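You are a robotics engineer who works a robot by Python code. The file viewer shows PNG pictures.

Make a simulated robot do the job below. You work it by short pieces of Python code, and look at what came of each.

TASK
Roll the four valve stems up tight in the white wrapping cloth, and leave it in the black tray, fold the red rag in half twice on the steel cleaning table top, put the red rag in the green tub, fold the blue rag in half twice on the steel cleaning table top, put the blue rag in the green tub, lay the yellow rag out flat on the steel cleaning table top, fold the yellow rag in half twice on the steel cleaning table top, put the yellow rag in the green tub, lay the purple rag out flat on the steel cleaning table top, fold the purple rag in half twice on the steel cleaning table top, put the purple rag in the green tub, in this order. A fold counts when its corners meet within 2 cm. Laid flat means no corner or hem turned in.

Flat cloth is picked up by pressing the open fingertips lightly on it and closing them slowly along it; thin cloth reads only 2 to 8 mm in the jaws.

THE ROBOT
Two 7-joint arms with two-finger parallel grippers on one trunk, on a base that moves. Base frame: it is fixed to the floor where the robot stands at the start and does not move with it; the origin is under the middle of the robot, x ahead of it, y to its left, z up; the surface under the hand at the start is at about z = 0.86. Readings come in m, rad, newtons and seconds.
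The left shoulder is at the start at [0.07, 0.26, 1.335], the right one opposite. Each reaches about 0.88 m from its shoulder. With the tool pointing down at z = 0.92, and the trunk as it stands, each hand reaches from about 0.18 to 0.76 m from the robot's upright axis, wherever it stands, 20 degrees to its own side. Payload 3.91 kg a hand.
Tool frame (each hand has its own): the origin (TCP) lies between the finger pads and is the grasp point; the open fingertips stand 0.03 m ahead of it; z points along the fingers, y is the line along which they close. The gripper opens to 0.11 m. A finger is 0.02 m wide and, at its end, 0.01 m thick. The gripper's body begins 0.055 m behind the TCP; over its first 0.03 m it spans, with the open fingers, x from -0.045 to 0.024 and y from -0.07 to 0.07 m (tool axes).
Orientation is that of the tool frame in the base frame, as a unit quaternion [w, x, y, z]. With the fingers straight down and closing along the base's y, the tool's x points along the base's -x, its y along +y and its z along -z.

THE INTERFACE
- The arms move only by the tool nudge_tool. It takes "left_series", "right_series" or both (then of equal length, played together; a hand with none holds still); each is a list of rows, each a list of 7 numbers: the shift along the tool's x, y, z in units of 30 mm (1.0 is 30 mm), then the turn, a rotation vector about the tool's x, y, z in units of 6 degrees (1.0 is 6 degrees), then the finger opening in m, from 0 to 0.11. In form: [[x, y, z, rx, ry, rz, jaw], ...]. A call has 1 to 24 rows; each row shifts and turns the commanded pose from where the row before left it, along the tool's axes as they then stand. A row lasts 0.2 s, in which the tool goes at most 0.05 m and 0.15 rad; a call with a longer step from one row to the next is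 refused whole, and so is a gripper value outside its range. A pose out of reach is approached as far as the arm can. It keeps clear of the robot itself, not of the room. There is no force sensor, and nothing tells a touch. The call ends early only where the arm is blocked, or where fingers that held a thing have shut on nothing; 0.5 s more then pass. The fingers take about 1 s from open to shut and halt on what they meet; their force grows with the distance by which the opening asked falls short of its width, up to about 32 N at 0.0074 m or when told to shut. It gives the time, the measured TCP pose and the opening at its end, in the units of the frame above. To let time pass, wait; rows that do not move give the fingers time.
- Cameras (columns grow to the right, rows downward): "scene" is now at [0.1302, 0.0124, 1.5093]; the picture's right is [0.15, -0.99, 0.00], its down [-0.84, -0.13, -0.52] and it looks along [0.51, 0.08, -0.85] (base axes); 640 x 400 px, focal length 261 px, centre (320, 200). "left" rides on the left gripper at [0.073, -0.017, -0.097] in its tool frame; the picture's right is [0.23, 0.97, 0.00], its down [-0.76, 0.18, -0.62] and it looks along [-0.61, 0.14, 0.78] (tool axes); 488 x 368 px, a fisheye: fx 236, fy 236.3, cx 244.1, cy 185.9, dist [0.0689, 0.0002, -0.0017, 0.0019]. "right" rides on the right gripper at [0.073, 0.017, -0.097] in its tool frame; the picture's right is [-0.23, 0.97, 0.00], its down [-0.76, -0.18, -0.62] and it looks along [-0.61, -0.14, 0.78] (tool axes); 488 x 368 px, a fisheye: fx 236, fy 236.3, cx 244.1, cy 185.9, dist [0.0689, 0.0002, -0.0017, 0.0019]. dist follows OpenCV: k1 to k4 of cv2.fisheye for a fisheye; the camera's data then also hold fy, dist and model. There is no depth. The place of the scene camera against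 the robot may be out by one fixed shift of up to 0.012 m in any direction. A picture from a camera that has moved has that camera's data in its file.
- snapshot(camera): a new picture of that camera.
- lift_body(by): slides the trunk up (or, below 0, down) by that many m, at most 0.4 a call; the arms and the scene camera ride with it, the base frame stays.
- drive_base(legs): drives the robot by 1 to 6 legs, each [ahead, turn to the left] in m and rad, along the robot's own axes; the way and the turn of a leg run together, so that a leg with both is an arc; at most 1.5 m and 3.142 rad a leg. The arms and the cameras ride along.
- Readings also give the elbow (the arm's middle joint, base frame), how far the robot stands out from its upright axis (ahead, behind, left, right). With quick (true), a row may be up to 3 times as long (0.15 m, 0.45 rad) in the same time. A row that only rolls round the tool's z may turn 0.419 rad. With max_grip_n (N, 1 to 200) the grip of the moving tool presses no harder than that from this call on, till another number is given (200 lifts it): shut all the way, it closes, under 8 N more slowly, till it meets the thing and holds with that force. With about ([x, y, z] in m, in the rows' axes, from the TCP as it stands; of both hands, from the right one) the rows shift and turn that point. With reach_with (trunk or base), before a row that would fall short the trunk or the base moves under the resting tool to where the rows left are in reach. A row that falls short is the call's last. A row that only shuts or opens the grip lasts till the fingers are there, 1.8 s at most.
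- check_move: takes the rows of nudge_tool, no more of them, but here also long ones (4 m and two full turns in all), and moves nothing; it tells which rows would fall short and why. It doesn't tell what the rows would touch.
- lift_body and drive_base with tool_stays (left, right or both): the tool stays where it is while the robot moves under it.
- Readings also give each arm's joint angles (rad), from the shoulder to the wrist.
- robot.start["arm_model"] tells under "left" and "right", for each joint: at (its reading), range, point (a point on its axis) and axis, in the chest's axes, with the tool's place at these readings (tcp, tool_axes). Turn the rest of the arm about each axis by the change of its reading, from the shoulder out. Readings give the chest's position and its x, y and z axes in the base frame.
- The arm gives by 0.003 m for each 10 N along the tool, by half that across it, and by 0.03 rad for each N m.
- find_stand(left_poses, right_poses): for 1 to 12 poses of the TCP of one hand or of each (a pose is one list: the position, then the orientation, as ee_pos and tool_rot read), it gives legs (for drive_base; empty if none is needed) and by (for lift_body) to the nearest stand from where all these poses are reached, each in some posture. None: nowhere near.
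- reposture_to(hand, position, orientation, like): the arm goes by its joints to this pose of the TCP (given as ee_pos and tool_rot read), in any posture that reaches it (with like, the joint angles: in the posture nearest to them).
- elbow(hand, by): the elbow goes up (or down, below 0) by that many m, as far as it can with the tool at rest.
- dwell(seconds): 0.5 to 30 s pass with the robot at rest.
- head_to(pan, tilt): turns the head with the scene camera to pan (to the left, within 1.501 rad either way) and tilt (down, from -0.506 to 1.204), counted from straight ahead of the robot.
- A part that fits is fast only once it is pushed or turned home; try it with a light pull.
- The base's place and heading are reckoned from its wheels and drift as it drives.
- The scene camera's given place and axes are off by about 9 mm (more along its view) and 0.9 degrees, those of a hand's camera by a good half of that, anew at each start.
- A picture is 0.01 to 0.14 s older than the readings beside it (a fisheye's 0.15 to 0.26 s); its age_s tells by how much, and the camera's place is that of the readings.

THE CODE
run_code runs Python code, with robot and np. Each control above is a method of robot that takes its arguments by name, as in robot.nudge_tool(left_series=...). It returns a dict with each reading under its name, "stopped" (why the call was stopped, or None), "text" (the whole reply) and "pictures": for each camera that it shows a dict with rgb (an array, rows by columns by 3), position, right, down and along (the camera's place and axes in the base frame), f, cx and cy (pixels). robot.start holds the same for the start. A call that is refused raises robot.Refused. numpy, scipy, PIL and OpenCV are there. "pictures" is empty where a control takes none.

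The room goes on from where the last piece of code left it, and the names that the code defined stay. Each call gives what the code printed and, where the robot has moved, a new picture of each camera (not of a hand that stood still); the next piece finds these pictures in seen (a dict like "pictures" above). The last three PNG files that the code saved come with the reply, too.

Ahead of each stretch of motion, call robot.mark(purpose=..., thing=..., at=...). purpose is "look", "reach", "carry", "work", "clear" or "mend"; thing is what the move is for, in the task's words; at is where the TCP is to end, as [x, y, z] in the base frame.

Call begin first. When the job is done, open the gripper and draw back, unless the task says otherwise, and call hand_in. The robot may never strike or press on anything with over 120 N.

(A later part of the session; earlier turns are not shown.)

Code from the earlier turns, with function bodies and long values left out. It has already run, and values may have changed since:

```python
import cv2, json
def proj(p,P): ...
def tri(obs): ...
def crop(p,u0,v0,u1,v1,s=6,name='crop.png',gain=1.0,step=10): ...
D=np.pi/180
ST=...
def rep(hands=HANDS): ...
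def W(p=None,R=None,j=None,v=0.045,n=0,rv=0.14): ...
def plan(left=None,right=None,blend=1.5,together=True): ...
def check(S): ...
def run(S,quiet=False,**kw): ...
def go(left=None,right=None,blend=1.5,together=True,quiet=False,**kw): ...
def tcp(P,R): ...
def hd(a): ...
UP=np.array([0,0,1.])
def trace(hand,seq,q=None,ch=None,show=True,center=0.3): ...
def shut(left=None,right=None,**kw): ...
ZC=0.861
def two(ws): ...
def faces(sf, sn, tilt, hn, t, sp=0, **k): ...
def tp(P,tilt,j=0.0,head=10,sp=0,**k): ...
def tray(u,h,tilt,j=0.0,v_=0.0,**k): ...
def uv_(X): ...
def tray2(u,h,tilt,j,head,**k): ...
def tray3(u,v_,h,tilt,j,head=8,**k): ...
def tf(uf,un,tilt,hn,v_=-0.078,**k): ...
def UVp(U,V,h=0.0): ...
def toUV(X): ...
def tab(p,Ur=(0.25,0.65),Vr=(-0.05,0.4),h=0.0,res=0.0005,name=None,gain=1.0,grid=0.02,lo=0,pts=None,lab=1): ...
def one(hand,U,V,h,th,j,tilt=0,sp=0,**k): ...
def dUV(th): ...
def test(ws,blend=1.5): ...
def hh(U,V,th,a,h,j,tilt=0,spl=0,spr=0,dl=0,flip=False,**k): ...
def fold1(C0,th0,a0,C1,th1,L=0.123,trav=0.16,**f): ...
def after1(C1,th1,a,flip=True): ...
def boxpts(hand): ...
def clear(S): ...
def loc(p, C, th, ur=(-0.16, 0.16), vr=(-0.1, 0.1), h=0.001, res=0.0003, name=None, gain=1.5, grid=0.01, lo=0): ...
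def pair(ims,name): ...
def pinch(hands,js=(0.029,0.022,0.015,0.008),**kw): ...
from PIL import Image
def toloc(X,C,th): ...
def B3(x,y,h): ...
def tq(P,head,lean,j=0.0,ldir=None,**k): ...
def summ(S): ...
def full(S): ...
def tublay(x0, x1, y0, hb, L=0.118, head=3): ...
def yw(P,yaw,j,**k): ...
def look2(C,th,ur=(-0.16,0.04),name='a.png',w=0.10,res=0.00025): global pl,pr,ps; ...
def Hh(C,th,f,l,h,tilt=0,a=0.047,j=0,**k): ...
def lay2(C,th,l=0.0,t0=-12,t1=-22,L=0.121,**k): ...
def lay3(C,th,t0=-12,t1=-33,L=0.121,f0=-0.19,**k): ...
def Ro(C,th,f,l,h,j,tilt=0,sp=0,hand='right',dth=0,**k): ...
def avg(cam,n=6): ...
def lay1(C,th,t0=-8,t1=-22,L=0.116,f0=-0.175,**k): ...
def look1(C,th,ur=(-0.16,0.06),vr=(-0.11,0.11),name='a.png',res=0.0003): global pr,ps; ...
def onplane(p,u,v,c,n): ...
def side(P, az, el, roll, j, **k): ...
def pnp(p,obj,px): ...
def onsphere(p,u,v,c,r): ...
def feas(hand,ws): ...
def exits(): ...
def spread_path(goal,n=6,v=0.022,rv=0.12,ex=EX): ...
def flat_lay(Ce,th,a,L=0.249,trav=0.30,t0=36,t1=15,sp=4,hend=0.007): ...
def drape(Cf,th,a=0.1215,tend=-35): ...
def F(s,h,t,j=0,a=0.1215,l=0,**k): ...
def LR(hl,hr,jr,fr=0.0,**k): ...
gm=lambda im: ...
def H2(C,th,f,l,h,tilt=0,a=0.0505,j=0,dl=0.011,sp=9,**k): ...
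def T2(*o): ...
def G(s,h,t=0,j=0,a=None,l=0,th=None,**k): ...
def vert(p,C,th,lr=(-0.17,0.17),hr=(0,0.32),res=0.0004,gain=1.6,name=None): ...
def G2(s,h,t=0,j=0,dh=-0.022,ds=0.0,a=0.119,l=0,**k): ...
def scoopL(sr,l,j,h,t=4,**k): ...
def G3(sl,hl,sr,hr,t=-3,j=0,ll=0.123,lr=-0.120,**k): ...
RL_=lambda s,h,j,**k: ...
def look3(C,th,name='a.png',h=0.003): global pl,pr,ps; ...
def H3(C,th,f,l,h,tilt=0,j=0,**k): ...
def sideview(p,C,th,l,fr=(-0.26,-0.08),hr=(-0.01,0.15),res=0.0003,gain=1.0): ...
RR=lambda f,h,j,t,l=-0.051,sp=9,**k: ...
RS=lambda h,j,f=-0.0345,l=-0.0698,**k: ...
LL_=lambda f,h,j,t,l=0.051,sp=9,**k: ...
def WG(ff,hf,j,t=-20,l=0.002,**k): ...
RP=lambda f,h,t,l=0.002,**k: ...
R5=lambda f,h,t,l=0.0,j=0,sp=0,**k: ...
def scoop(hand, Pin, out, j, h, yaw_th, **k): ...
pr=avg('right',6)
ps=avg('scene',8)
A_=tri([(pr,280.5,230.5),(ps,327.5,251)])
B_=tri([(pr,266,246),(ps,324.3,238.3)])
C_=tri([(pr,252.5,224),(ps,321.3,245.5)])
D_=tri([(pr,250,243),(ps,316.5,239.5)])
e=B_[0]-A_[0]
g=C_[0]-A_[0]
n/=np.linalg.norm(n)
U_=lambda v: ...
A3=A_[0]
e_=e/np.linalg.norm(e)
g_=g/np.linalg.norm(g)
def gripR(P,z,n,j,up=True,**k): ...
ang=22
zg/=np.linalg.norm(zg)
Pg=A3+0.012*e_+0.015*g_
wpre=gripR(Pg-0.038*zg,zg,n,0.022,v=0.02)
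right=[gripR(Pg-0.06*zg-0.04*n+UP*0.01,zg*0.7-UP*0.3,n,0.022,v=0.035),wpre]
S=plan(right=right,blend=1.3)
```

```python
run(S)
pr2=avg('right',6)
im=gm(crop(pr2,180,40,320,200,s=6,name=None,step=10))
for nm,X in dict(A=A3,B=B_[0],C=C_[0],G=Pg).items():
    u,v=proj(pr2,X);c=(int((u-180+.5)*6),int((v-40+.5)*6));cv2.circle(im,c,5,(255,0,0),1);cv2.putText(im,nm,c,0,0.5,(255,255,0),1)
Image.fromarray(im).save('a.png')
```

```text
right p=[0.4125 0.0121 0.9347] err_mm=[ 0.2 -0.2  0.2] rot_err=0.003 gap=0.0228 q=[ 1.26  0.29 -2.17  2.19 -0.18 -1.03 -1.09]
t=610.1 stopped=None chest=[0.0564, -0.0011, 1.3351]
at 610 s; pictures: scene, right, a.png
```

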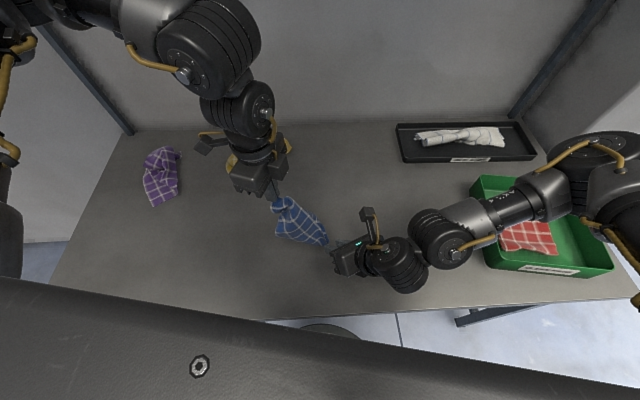

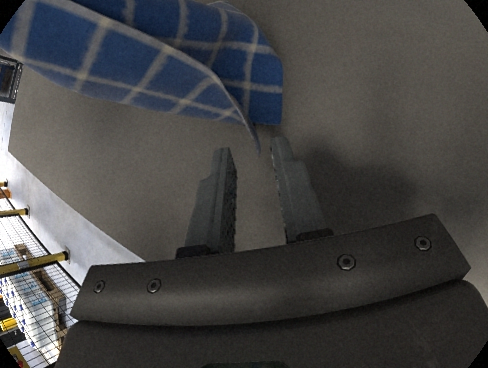

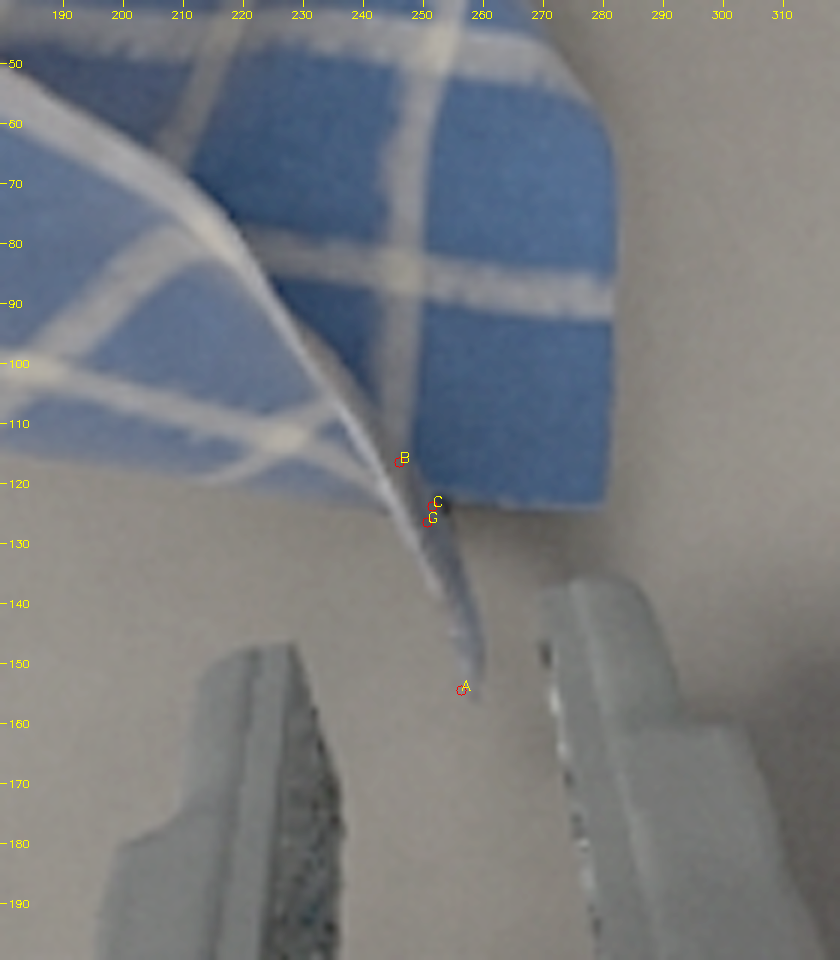

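```python
go(right=[gripR(Pg,zg,n,0.02,v=0.014)],blend=1.0)
q0=avg('right',3)
shut(right=0.0);ST['jaw']['right']=0.0
q1=avg('right',4)
pair([gm(crop(q,180,40,320,200,s=5,name=None,step=10)) for q in(q0,q1)],'a.png')
```

```text
right p=[0.4268 0.0339 0.9057] err_mm=[ 0.4  0.4 -0.6] rot_err=0.003 gap=0.0201 q=[ 1.21  0.24 -2.18  2.05 -0.13 -0.96 -1.14]
t=611.3 stopped=None chest=[0.0564, -0.0011, 1.3362]
right p=[0.4265 0.0339 0.9059] err_mm=[ 0.1  0.4 -0.4] rot_err=0.002 gap=0.0020 q=[ 1.21  0.24 -2.18  2.05 -0.13 -0.96 -1.14]
t=612.1 stopped=None chest=[0.0563, -0.0012, 1.3362]
at 612 s; pictures: scene, right, a.png
```

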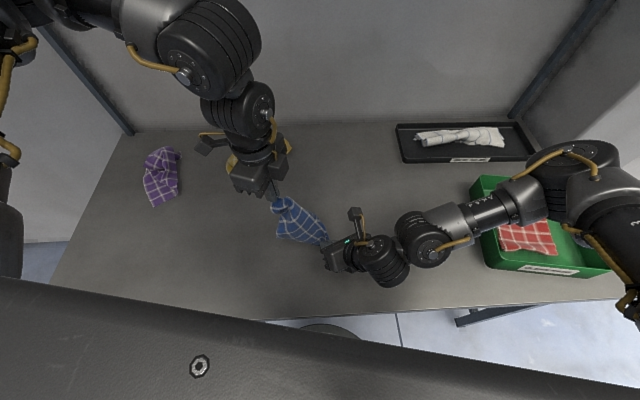

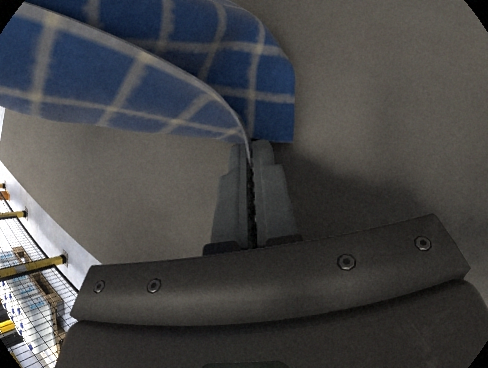

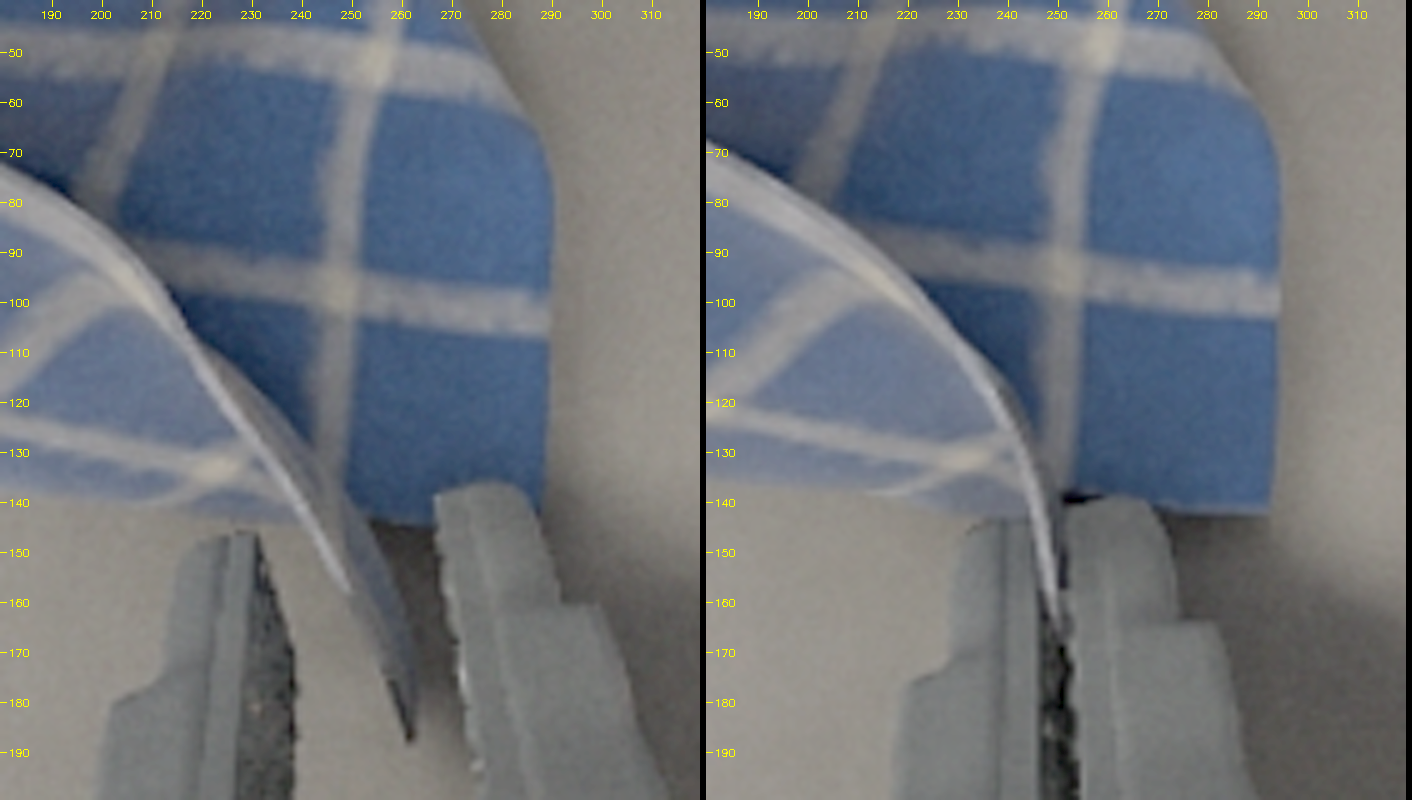

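```python
th1=-35.0;Cf=np.array([0.55,-0.13]);d1=dUV(th1);a1=0.119
goal=G(0.02,0.29,8,a=0.119)
ws=spread_path(goal,n=6,v=0.03,rv=0.13,ex=np.array([0,0,0.022]))
S=plan(**two(ws),blend=1.5);full(S);print(clear(S))
print(np.round([np.r_[toUV(l[0]+0.03*l[1][:,2]),toUV(r[0]+0.03*r[1][:,2]),np.linalg.norm(l[0]+0.025*l[1][:,2]-r[0]-0.025*r[1][:,2])] for l,r in zip(S['left'],S['right'])],3))
```

```text
edge now 0.215, goal 0.238
left 13 min [ 1.97  0.13 -2.06  1.49 -1.08  0.09  0.77] max [ 2.05  0.41 -2.01  2.29 -1.07  0.41  1.63] step 0.08 err 0.0000
right 13 min [ 0.96  0.21 -2.04  2.07 -1.1  -0.98 -1.26] max [ 2.2   0.37 -1.65  2.24 -0.48  0.29 -0.45] step 0.35 err 0.0000
every row is in reach
[0.116 0.114 0.113 0.114 0.107 0.102 0.099 0.095 0.093 0.093 0.094 0.094 0.095]
[[ 0.476  0.057  0.208  0.439 -0.048  0.03   0.212]
 [ 0.491  0.048  0.216  0.441 -0.063  0.05   0.209]
 [ 0.507  0.039  0.225  0.444 -0.081  0.072  0.206]
 [ 0.523  0.028  0.233  0.447 -0.097  0.094  0.204]
 [ 0.539  0.018  0.241  0.451 -0.114  0.117  0.204]
 [ 0.555  0.007  0.25   0.454 -0.13   0.14   0.205]
 [ 0.571 -0.004  0.257  0.457 -0.146  0.163  0.207]
 [ 0.587 -0.015  0.265  0.461 -0.162  0.186  0.211]
 [ 0.602 -0.026  0.272  0.464 -0.178  0.21   0.215]
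 [ 0.617 -0.037  0.278  0.468 -0.193  0.234  0.222]
 [ 0.632 -0.049  0.284  0.472 -0.208  0.259  0.228]
 [ 0.646 -0.059  0.288  0.475 -0.221  0.281  0.235]
 [ 0.651 -0.063  0.29   0.477 -0.226  0.29   0.238]]
at 612 s; pictures: scene
```

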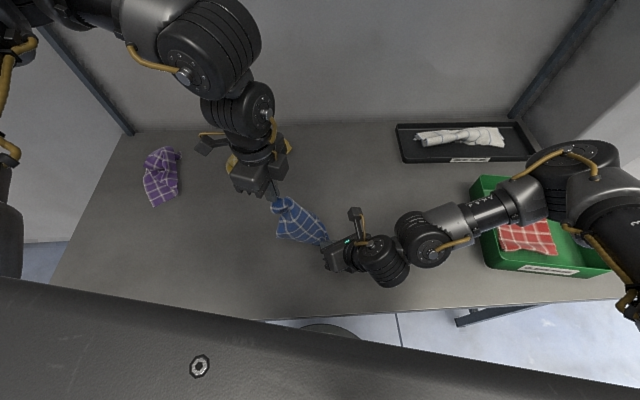

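```python
robot.mark(purpose='work',thing='blue rag',at=list(goal[1]['p']))
run(S)
ps=avg('scene',8);pl=avg('left',3);pr=avg('right',3)
vert(ps,Cf+0.02*d1,th1,hr=(-0.02,0.33),name='a.png');
pair([gm(crop(pl,190,40,300,220,s=4,name=None)),gm(crop(pr,190,0,300,180,s=4,name=None))],'b.png')
```

```text
left p=[0.6469 0.075  1.1812] err_mm=[ 0.7 -0.6  0.5] rot_err=0.003 gap=0.0020 q=[ 1.97  0.16 -1.92  1.45 -1.22  0.34  0.7 ]
right p=[ 0.5093 -0.12    1.1802] err_mm=[-0.4 -0.6 -0.5] rot_err=0.003 gap=0.0020 q=[ 2.21  0.21 -2.04  2.1  -1.1   0.29 -0.71]
t=615.2 stopped=None chest=[0.0564, -0.0016, 1.3361]
at 616 s; pictures: scene, right, left, a.png, b.png
```

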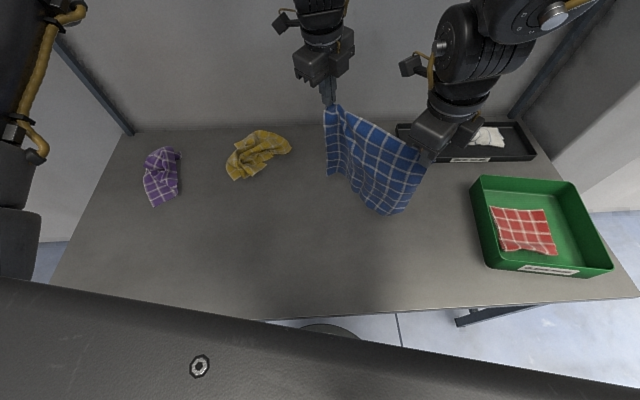

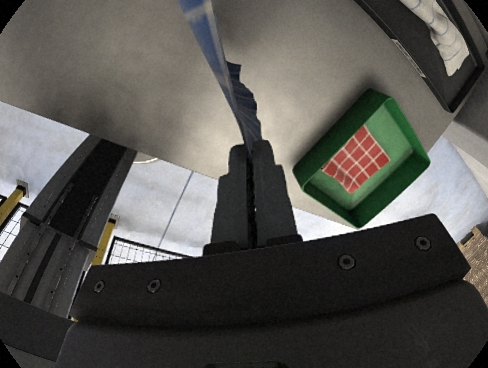

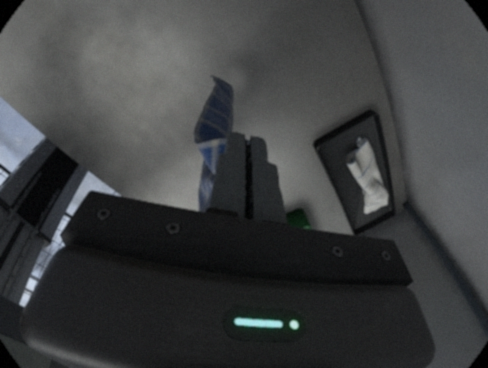

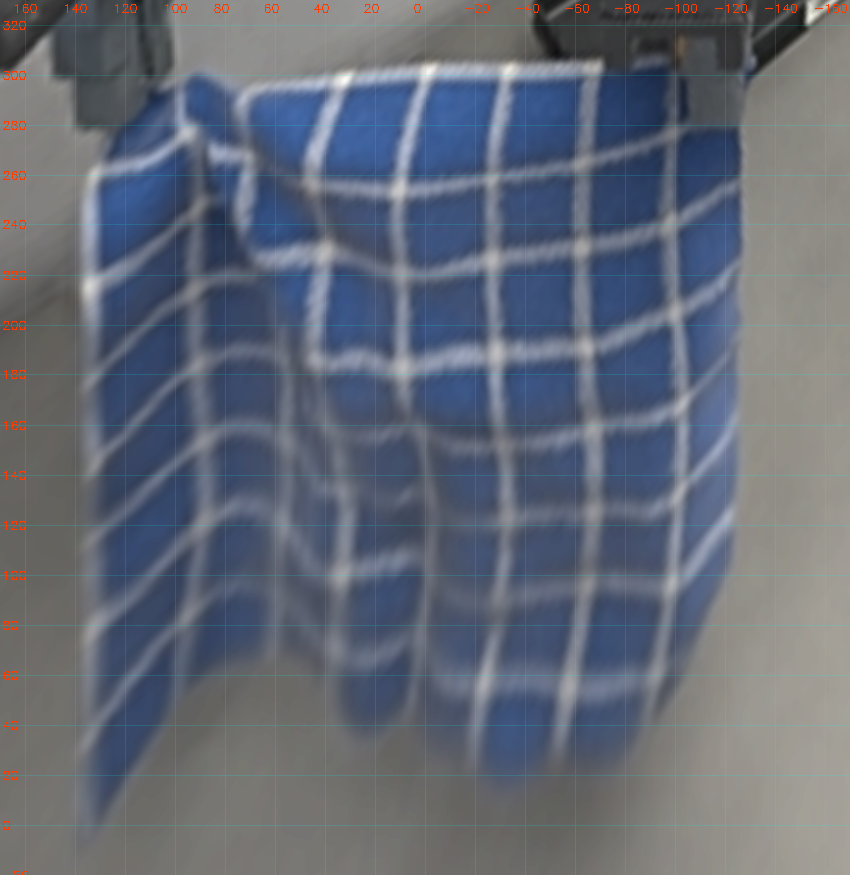

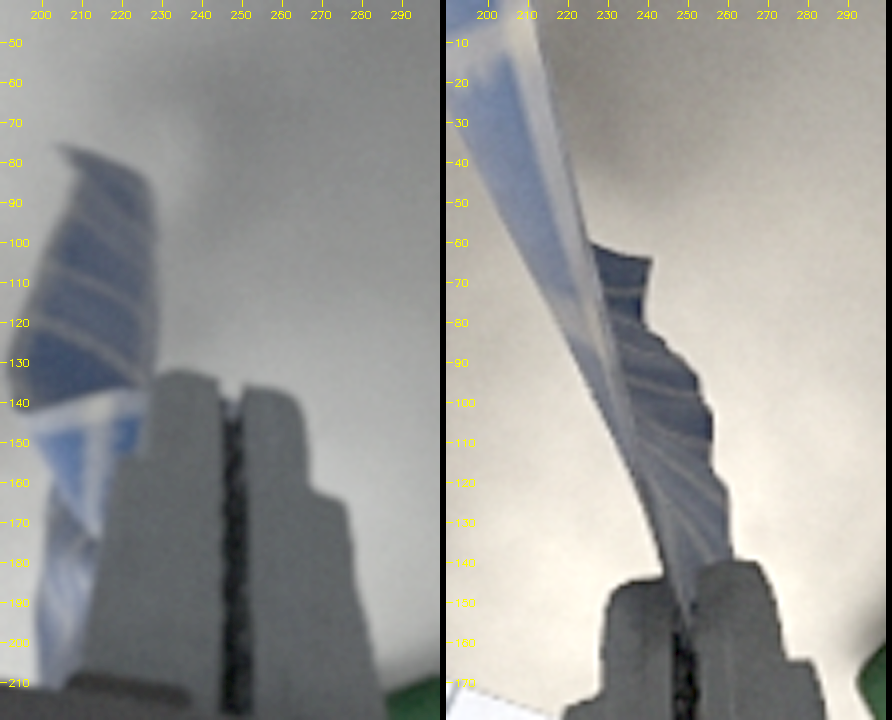

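```python
def G4(s,h,tl,tr,dh=0.0,ds=0.0,a=0.1215,l=0.0,j=0,**k):
    return (G(s+ds,h+dh,tl,j,a=a,l=l,**k)[0],G(s,h,tr,j,a=a,l=l,**k)[1])
ws=[G4(0.075,0.283,40,18,v=0.02)]
S=plan(**two(ws),blend=1.2);full(S);print(clear(S).min());run(S)
ps=avg('scene',8);pl=avg('left',3);pr=avg('right',3)
pair([vert(ps,Cf+0.075*d1,th1,hr=(-0.02,0.33),res=0.0005),gm(crop(pl,190,30,340,200,s=4,name=None))],'a.png')
```

```text
left 6 min [ 1.75  0.16 -2.01  1.52 -1.08 -0.32  0.7 ] max [ 2.02  0.4  -1.71  1.76 -0.95  0.34  0.8 ] step 0.15 err 0.0000
right 6 min [ 2.2   0.18 -2.14  2.07 -1.15  0.15 -0.76] max [ 2.21  0.21 -2.05  2.09 -1.11  0.28 -0.72] step 0.03 err 0.0000
every row is in reach
0.095
left p=[0.6799 0.0541 1.1676] err_mm=[-0.4 -0.7  0.6] rot_err=0.003 gap=0.0020 q=[ 1.85  0.37 -1.87  1.78 -0.83 -0.28  0.76]
right p=[ 0.549  -0.1499  1.1721] err_mm=[-0.2  0.1 -0.4] rot_err=0.005 gap=0.0020 q=[ 2.2   0.18 -2.13  2.06 -1.16  0.15 -0.76]
t=620.0 stopped=None chest=[0.0561, -0.0015, 1.3362]
at 621 s; pictures: scene, right, left, a.png
```

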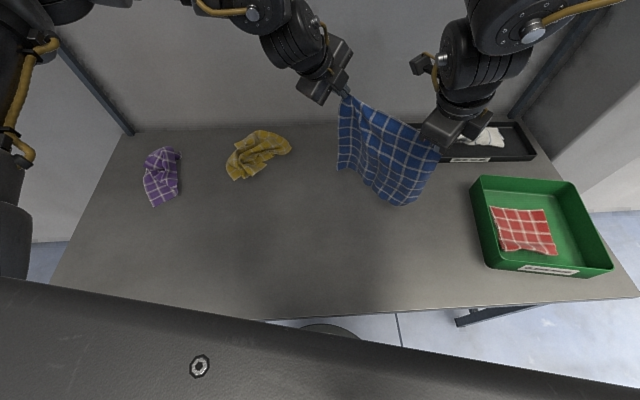

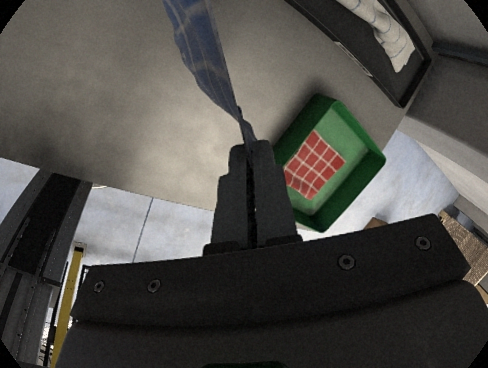

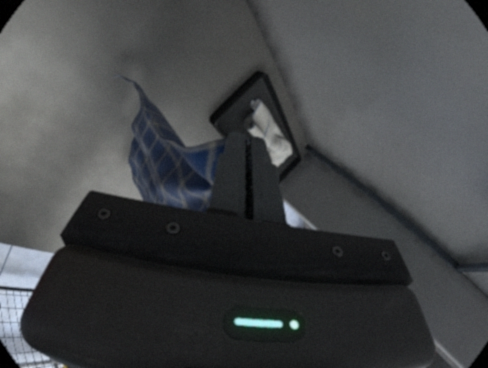

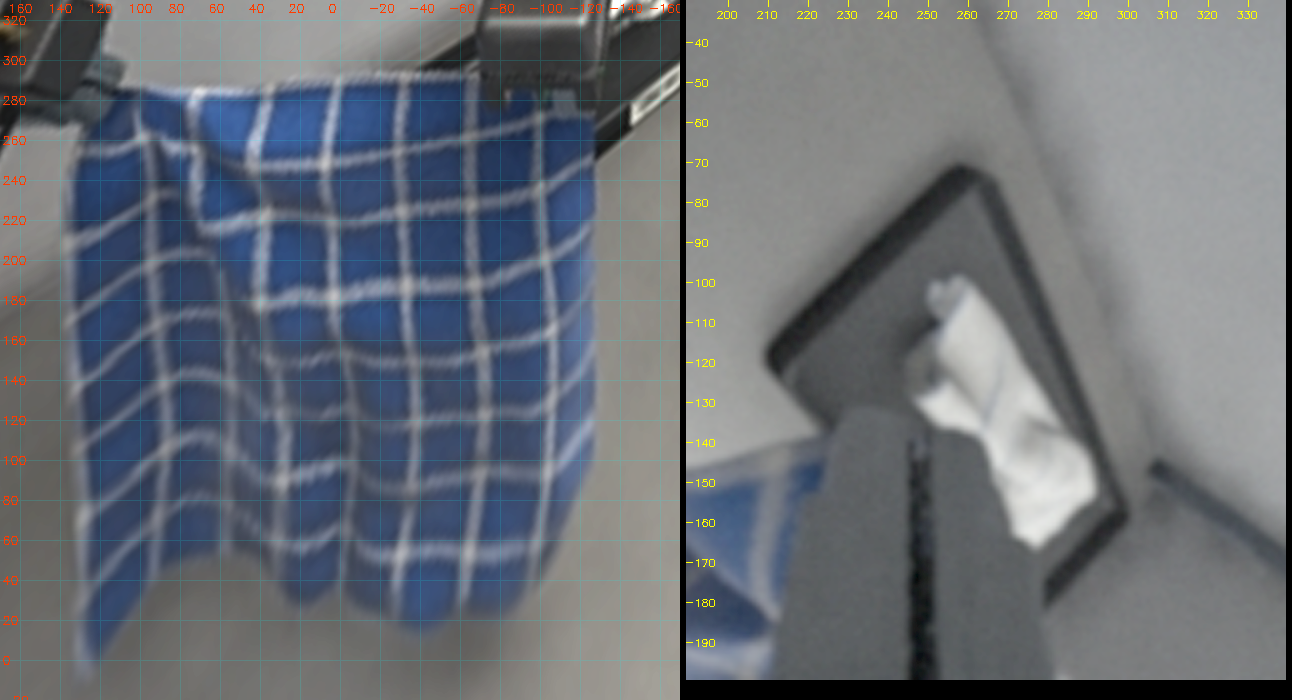

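```python
X,e2=tri([(pl,121,76),(ps,337,169)]);print('BL',np.round(toloc(X,Cf,th1),3),e2)
Image.fromarray(gm(crop(ps,325,85,455,215,s=7,name=None,step=10))).save('a.png')
Image.fromarray(gm(crop(pr,150,0,300,170,s=5,name=None,step=10))).save('b.png')
```

```text
BL [0.053 0.104 0.048] [np.float64(0.0039), np.float64(0.0039)]
at 621 s; pictures: a.png, b.png
```

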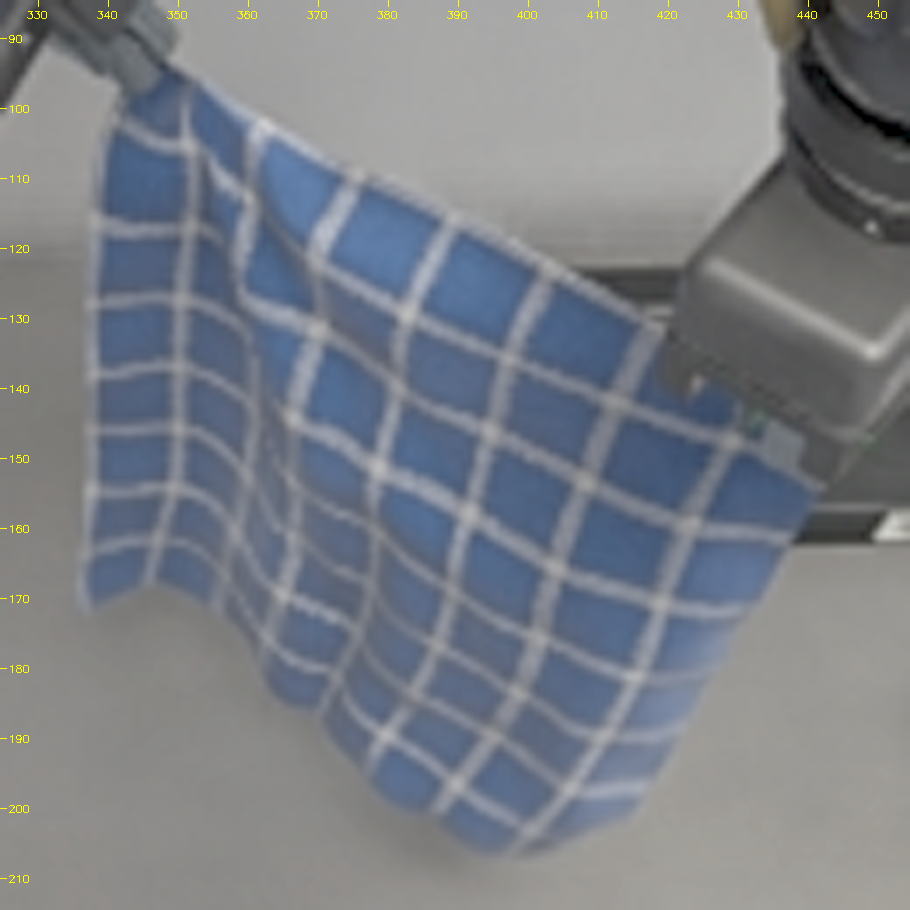

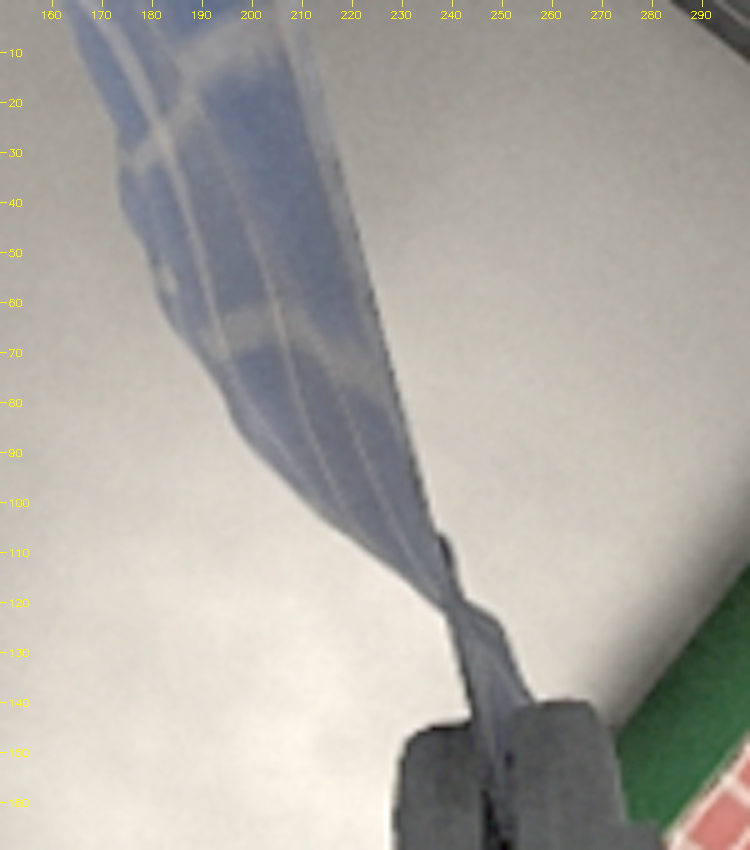

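```python
ws=[G4(0.05,0.250,38,17,dh=-0.009,v=0.018),G4(-0.005,0.220,32,13,dh=-0.009,v=0.022),G4(-0.085,0.155,20,7,dh=-0.009,v=0.025),G4(-0.128,0.118,12,3,dh=-0.008,v=0.018)]
S=plan(**two(ws));full(S);print(clear(S).min());run(S)
look2(Cf,th1,ur=(-0.16,0.08),w=0.16,res=0.0004)
```

```text
left 14 min [ 1.65  0.4  -2.    1.77 -1.06 -0.38  0.7 ] max [ 1.76  0.49 -1.71  2.06 -0.93 -0.28  0.9 ] step 0.05 err 0.0000
right 14 min [ 1.77 -0.11 -2.14  2.07 -1.15 -0.14 -0.75] max [ 2.2   0.18 -2.06  2.22 -1.09  0.14 -0.29] step 0.05 err 0.0000
every row is in reach
0.101
left p=[0.5249 0.1634 1.0007] err_mm=[ 0.2 -0.3  0.4] rot_err=0.007 gap=0.0020 q=[ 1.7   0.47 -2.07  2.07 -1.   -0.27  0.9 ]
right p=[ 0.3891 -0.0373  1.0077] err_mm=[-0.1  0.7 -1.3] rot_err=0.004 gap=0.0020 q=[ 1.81 -0.13 -2.11  2.2  -1.02 -0.14 -0.28]
t=624.7 stopped=None chest=[0.0564, -0.0012, 1.3357]
at 625 s; pictures: scene, right, left, a.png
```

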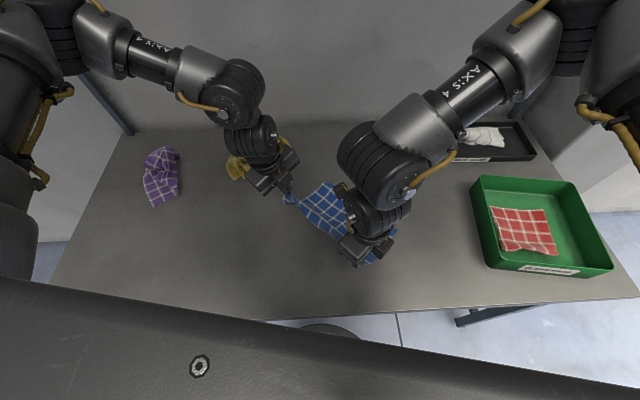

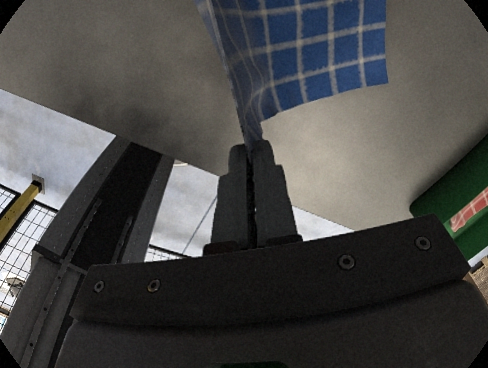

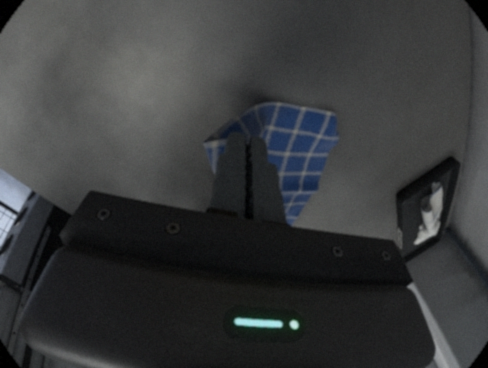

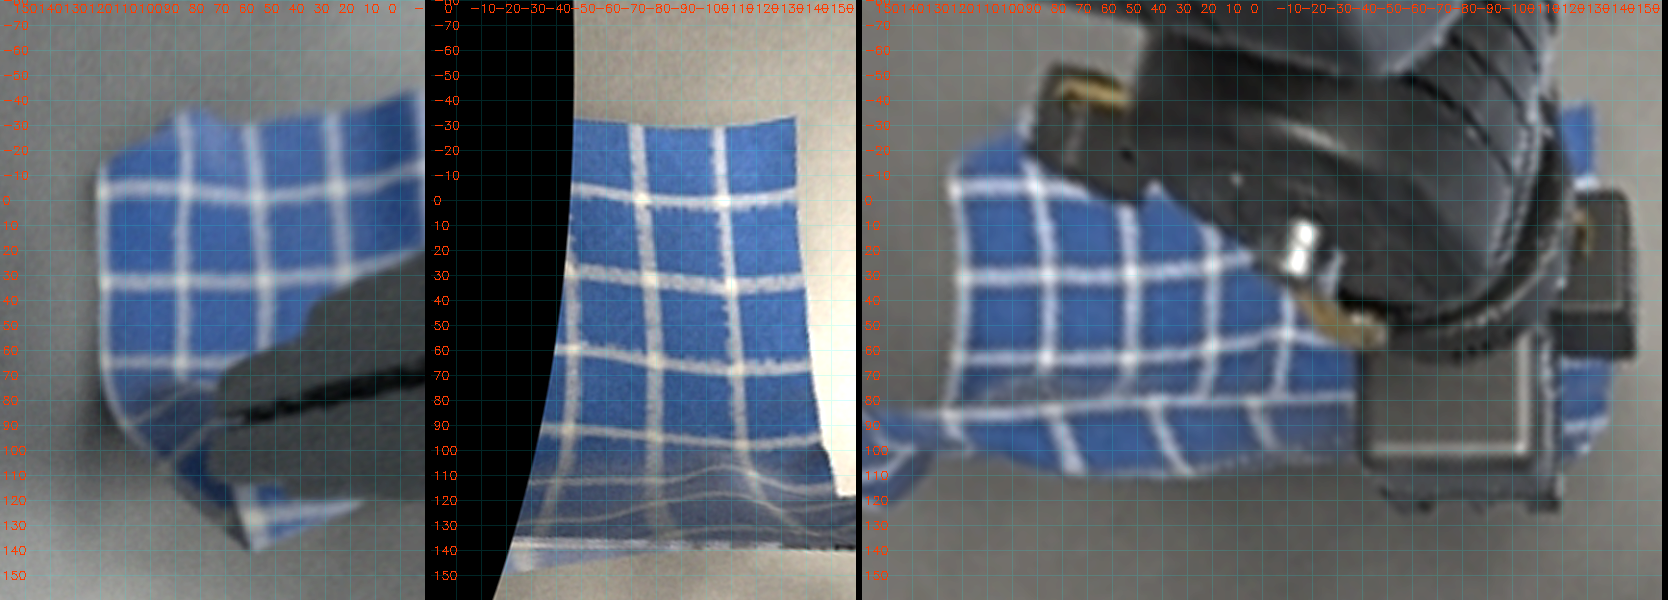

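```python
robot.mark(purpose='mend',thing='blue rag',at=list(G4(-0.128,0.118,12,3)[1]['p']))
ws=[G4(-0.06,0.185,22,8,dh=-0.008,v=0.03),G4(0.005,0.262,36,14,dh=-0.008,v=0.03),G4(0.06,0.285,42,18,dh=-0.008,v=0.03),G4(0.125,0.272,45,20,dh=-0.010,v=0.022)]
S=plan(**two(ws));full(S);print(clear(S).min());run(S)
ps=avg('scene',5);pl=avg('left',3)
pair([gm(crop(ps,335,85,465,215,s=6,name=None,step=10)),gm(crop(pl,90,40,260,220,s=4,name=None,step=20))],'a.png')
```

```text
left 13 min [ 1.58  0.35 -2.    1.6  -1.05 -0.43  0.49] max [ 1.77  0.49 -1.58  2.06 -0.89 -0.28  0.9 ] step 0.08 err 0.0000
right 13 min [ 1.8  -0.1  -2.19  1.96 -1.16 -0.12 -0.91] max [ 2.21  0.23 -2.05  2.22 -1.08  0.16 -0.3 ] step 0.08 err 0.0000
every row is in reach
0.101
left p=[0.7191 0.0269 1.1452] err_mm=[-0.6 -0.3  1. ] rot_err=0.003 gap=0.0020 q=[ 1.75  0.32 -1.87  1.62 -0.7  -0.34  0.63]
right p=[ 0.5895 -0.1778  1.1607] err_mm=[ 0.2  0.3 -0.5] rot_err=0.002 gap=0.0020 q=[ 2.16  0.22 -2.2   1.96 -1.15  0.1  -0.91]
t=627.9 stopped=None chest=[0.056, -0.001, 1.3356]
at 628 s; pictures: scene, right, left, a.png
```

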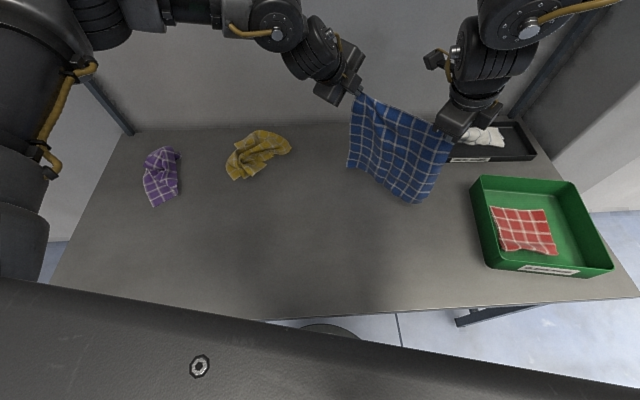

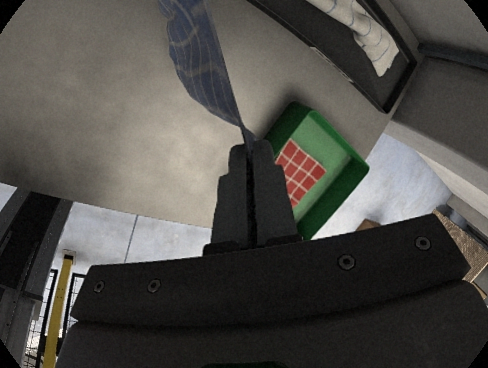

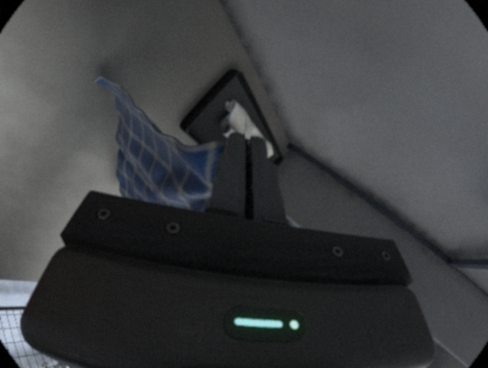

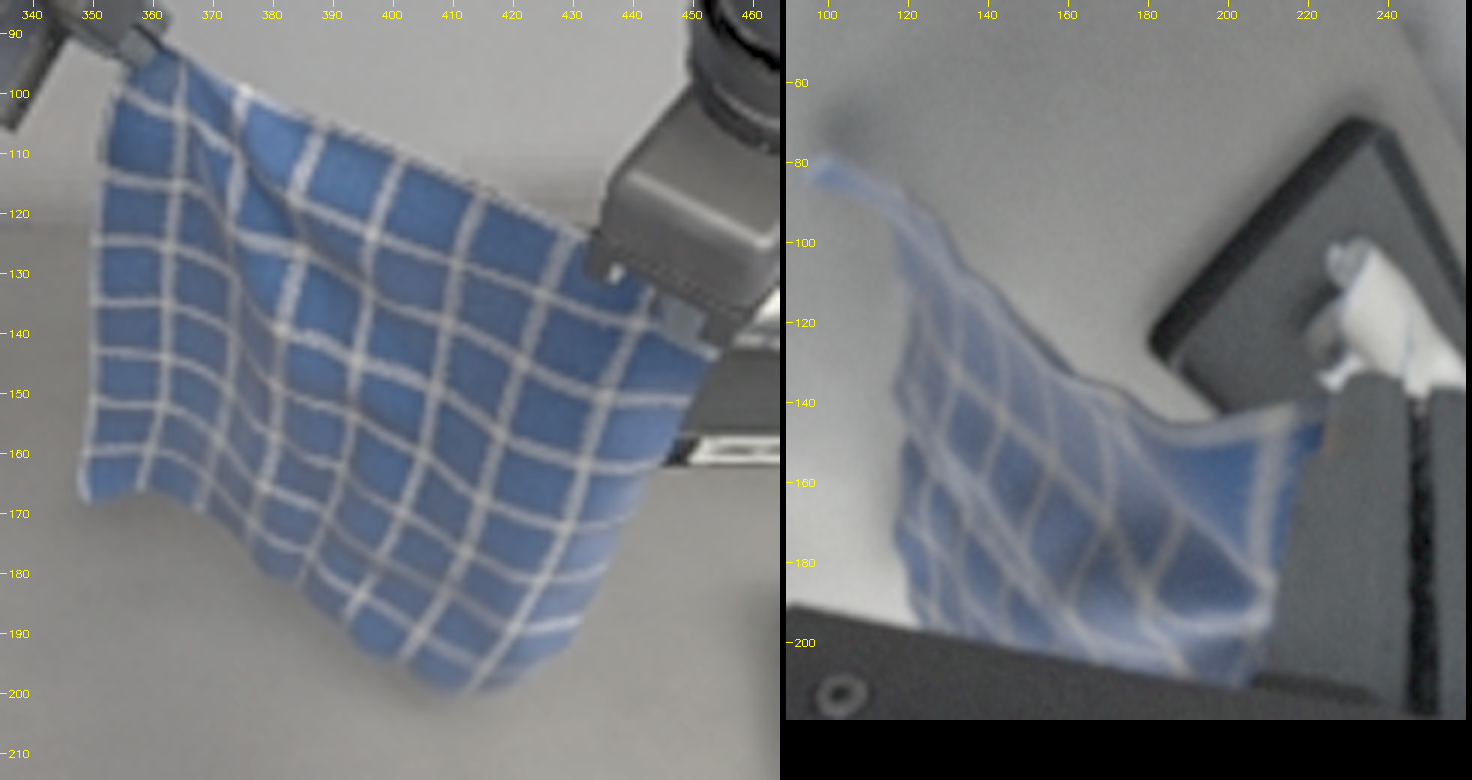

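```python
p_a=avg('left',8);s_a=avg('scene',8)
r=robot.dwell(seconds=12);ST['rd']=r
p_b=avg('left',8);s_b=avg('scene',8)
pair([gm(crop(p_a,85,60,165,150,s=8,name=None)),gm(crop(p_b,85,60,165,150,s=8,name=None))],'a.png')
pair([gm(crop(s_a,340,140,445,210,s=7,name=None)),gm(crop(s_b,340,140,445,210,s=7,name=None))],'b.png')
```

```text
at 642 s; pictures: scene, a.png, b.png
```

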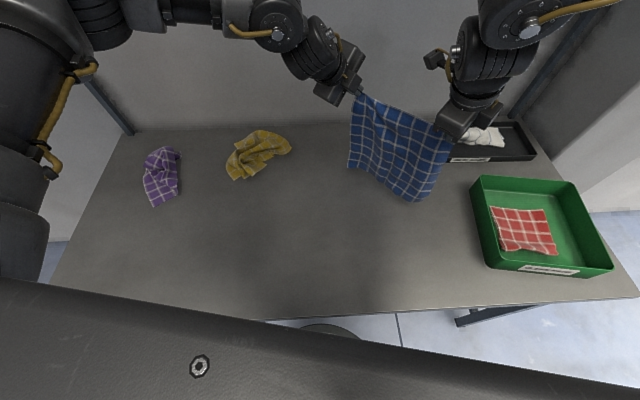

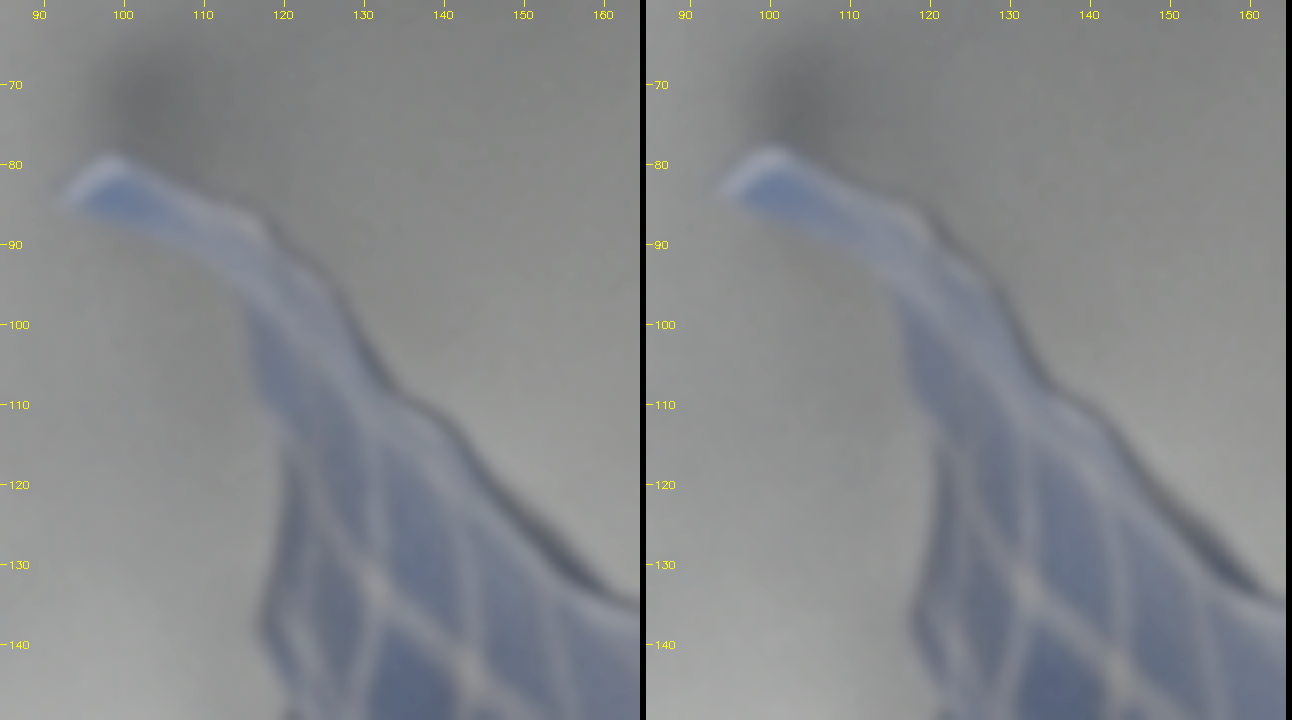

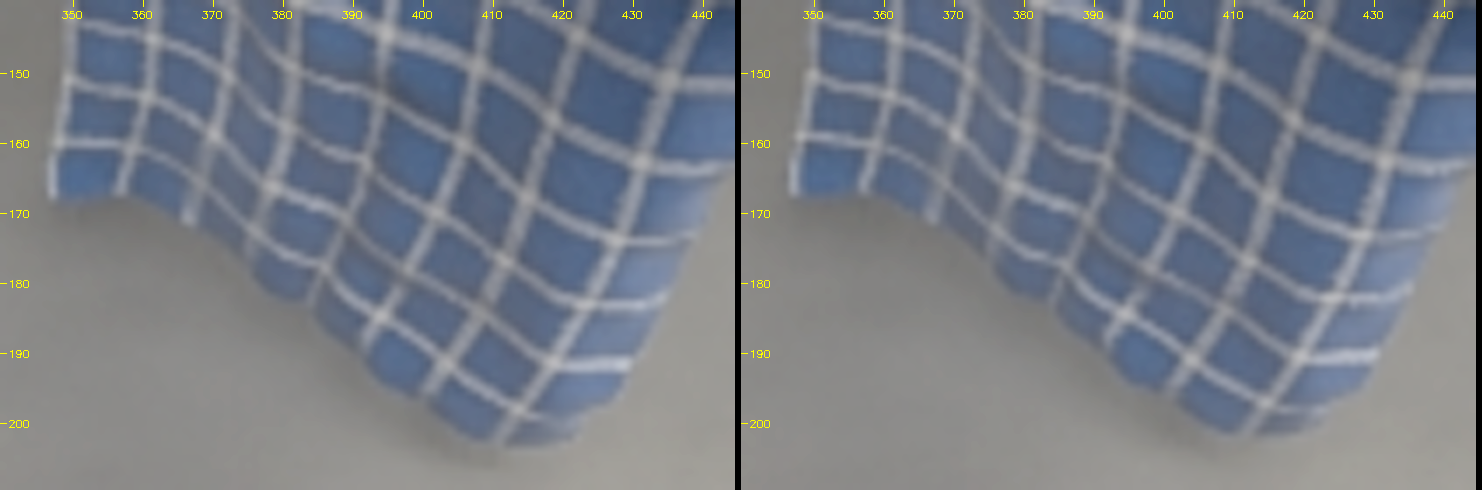

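```python
import inspect
ps=avg('scene',4);pl=avg('left',3);pr=avg('right',3)
Image.fromarray(cv2.resize(gm(ps['rgb']),None,fx=2,fy=2,interpolation=cv2.INTER_CUBIC)).save('a.png')
pair([cv2.resize(gm(pl['rgb']),None,fx=1.6,fy=1.6,interpolation=cv2.INTER_CUBIC),cv2.resize(gm(pr['rgb']),None,fx=1.6,fy=1.6,interpolation=cv2.INTER_CUBIC)],'b.png')
tab(ps,Ur=(0.25,0.92),Vr=(-0.45,0.68),res=0.0009,name='c.png',gain=1.4,grid=0.05)
rep()
print(th1,Cf,d1)
```

```text
left p=[0.7195 0.0266 1.1446] err_mm=[-0.2 -0.6  0.4] rot_err=0.003 gap=0.0020 q=[ 1.75  0.32 -1.87  1.62 -0.7  -0.34  0.63]
right p=[ 0.5894 -0.178   1.1609] err_mm=[ 0.1  0.1 -0.3] rot_err=0.003 gap=0.0020 q=[ 2.16  0.22 -2.2   1.96 -1.15  0.1  -0.91]
t=641.5 stopped=None chest=[0.0564, -0.0013, 1.3356]
-35.0 [ 0.55 -0.13] [ 0.682  -0.7314]
at 642 s; pictures: a.png, b.png, c.png
```

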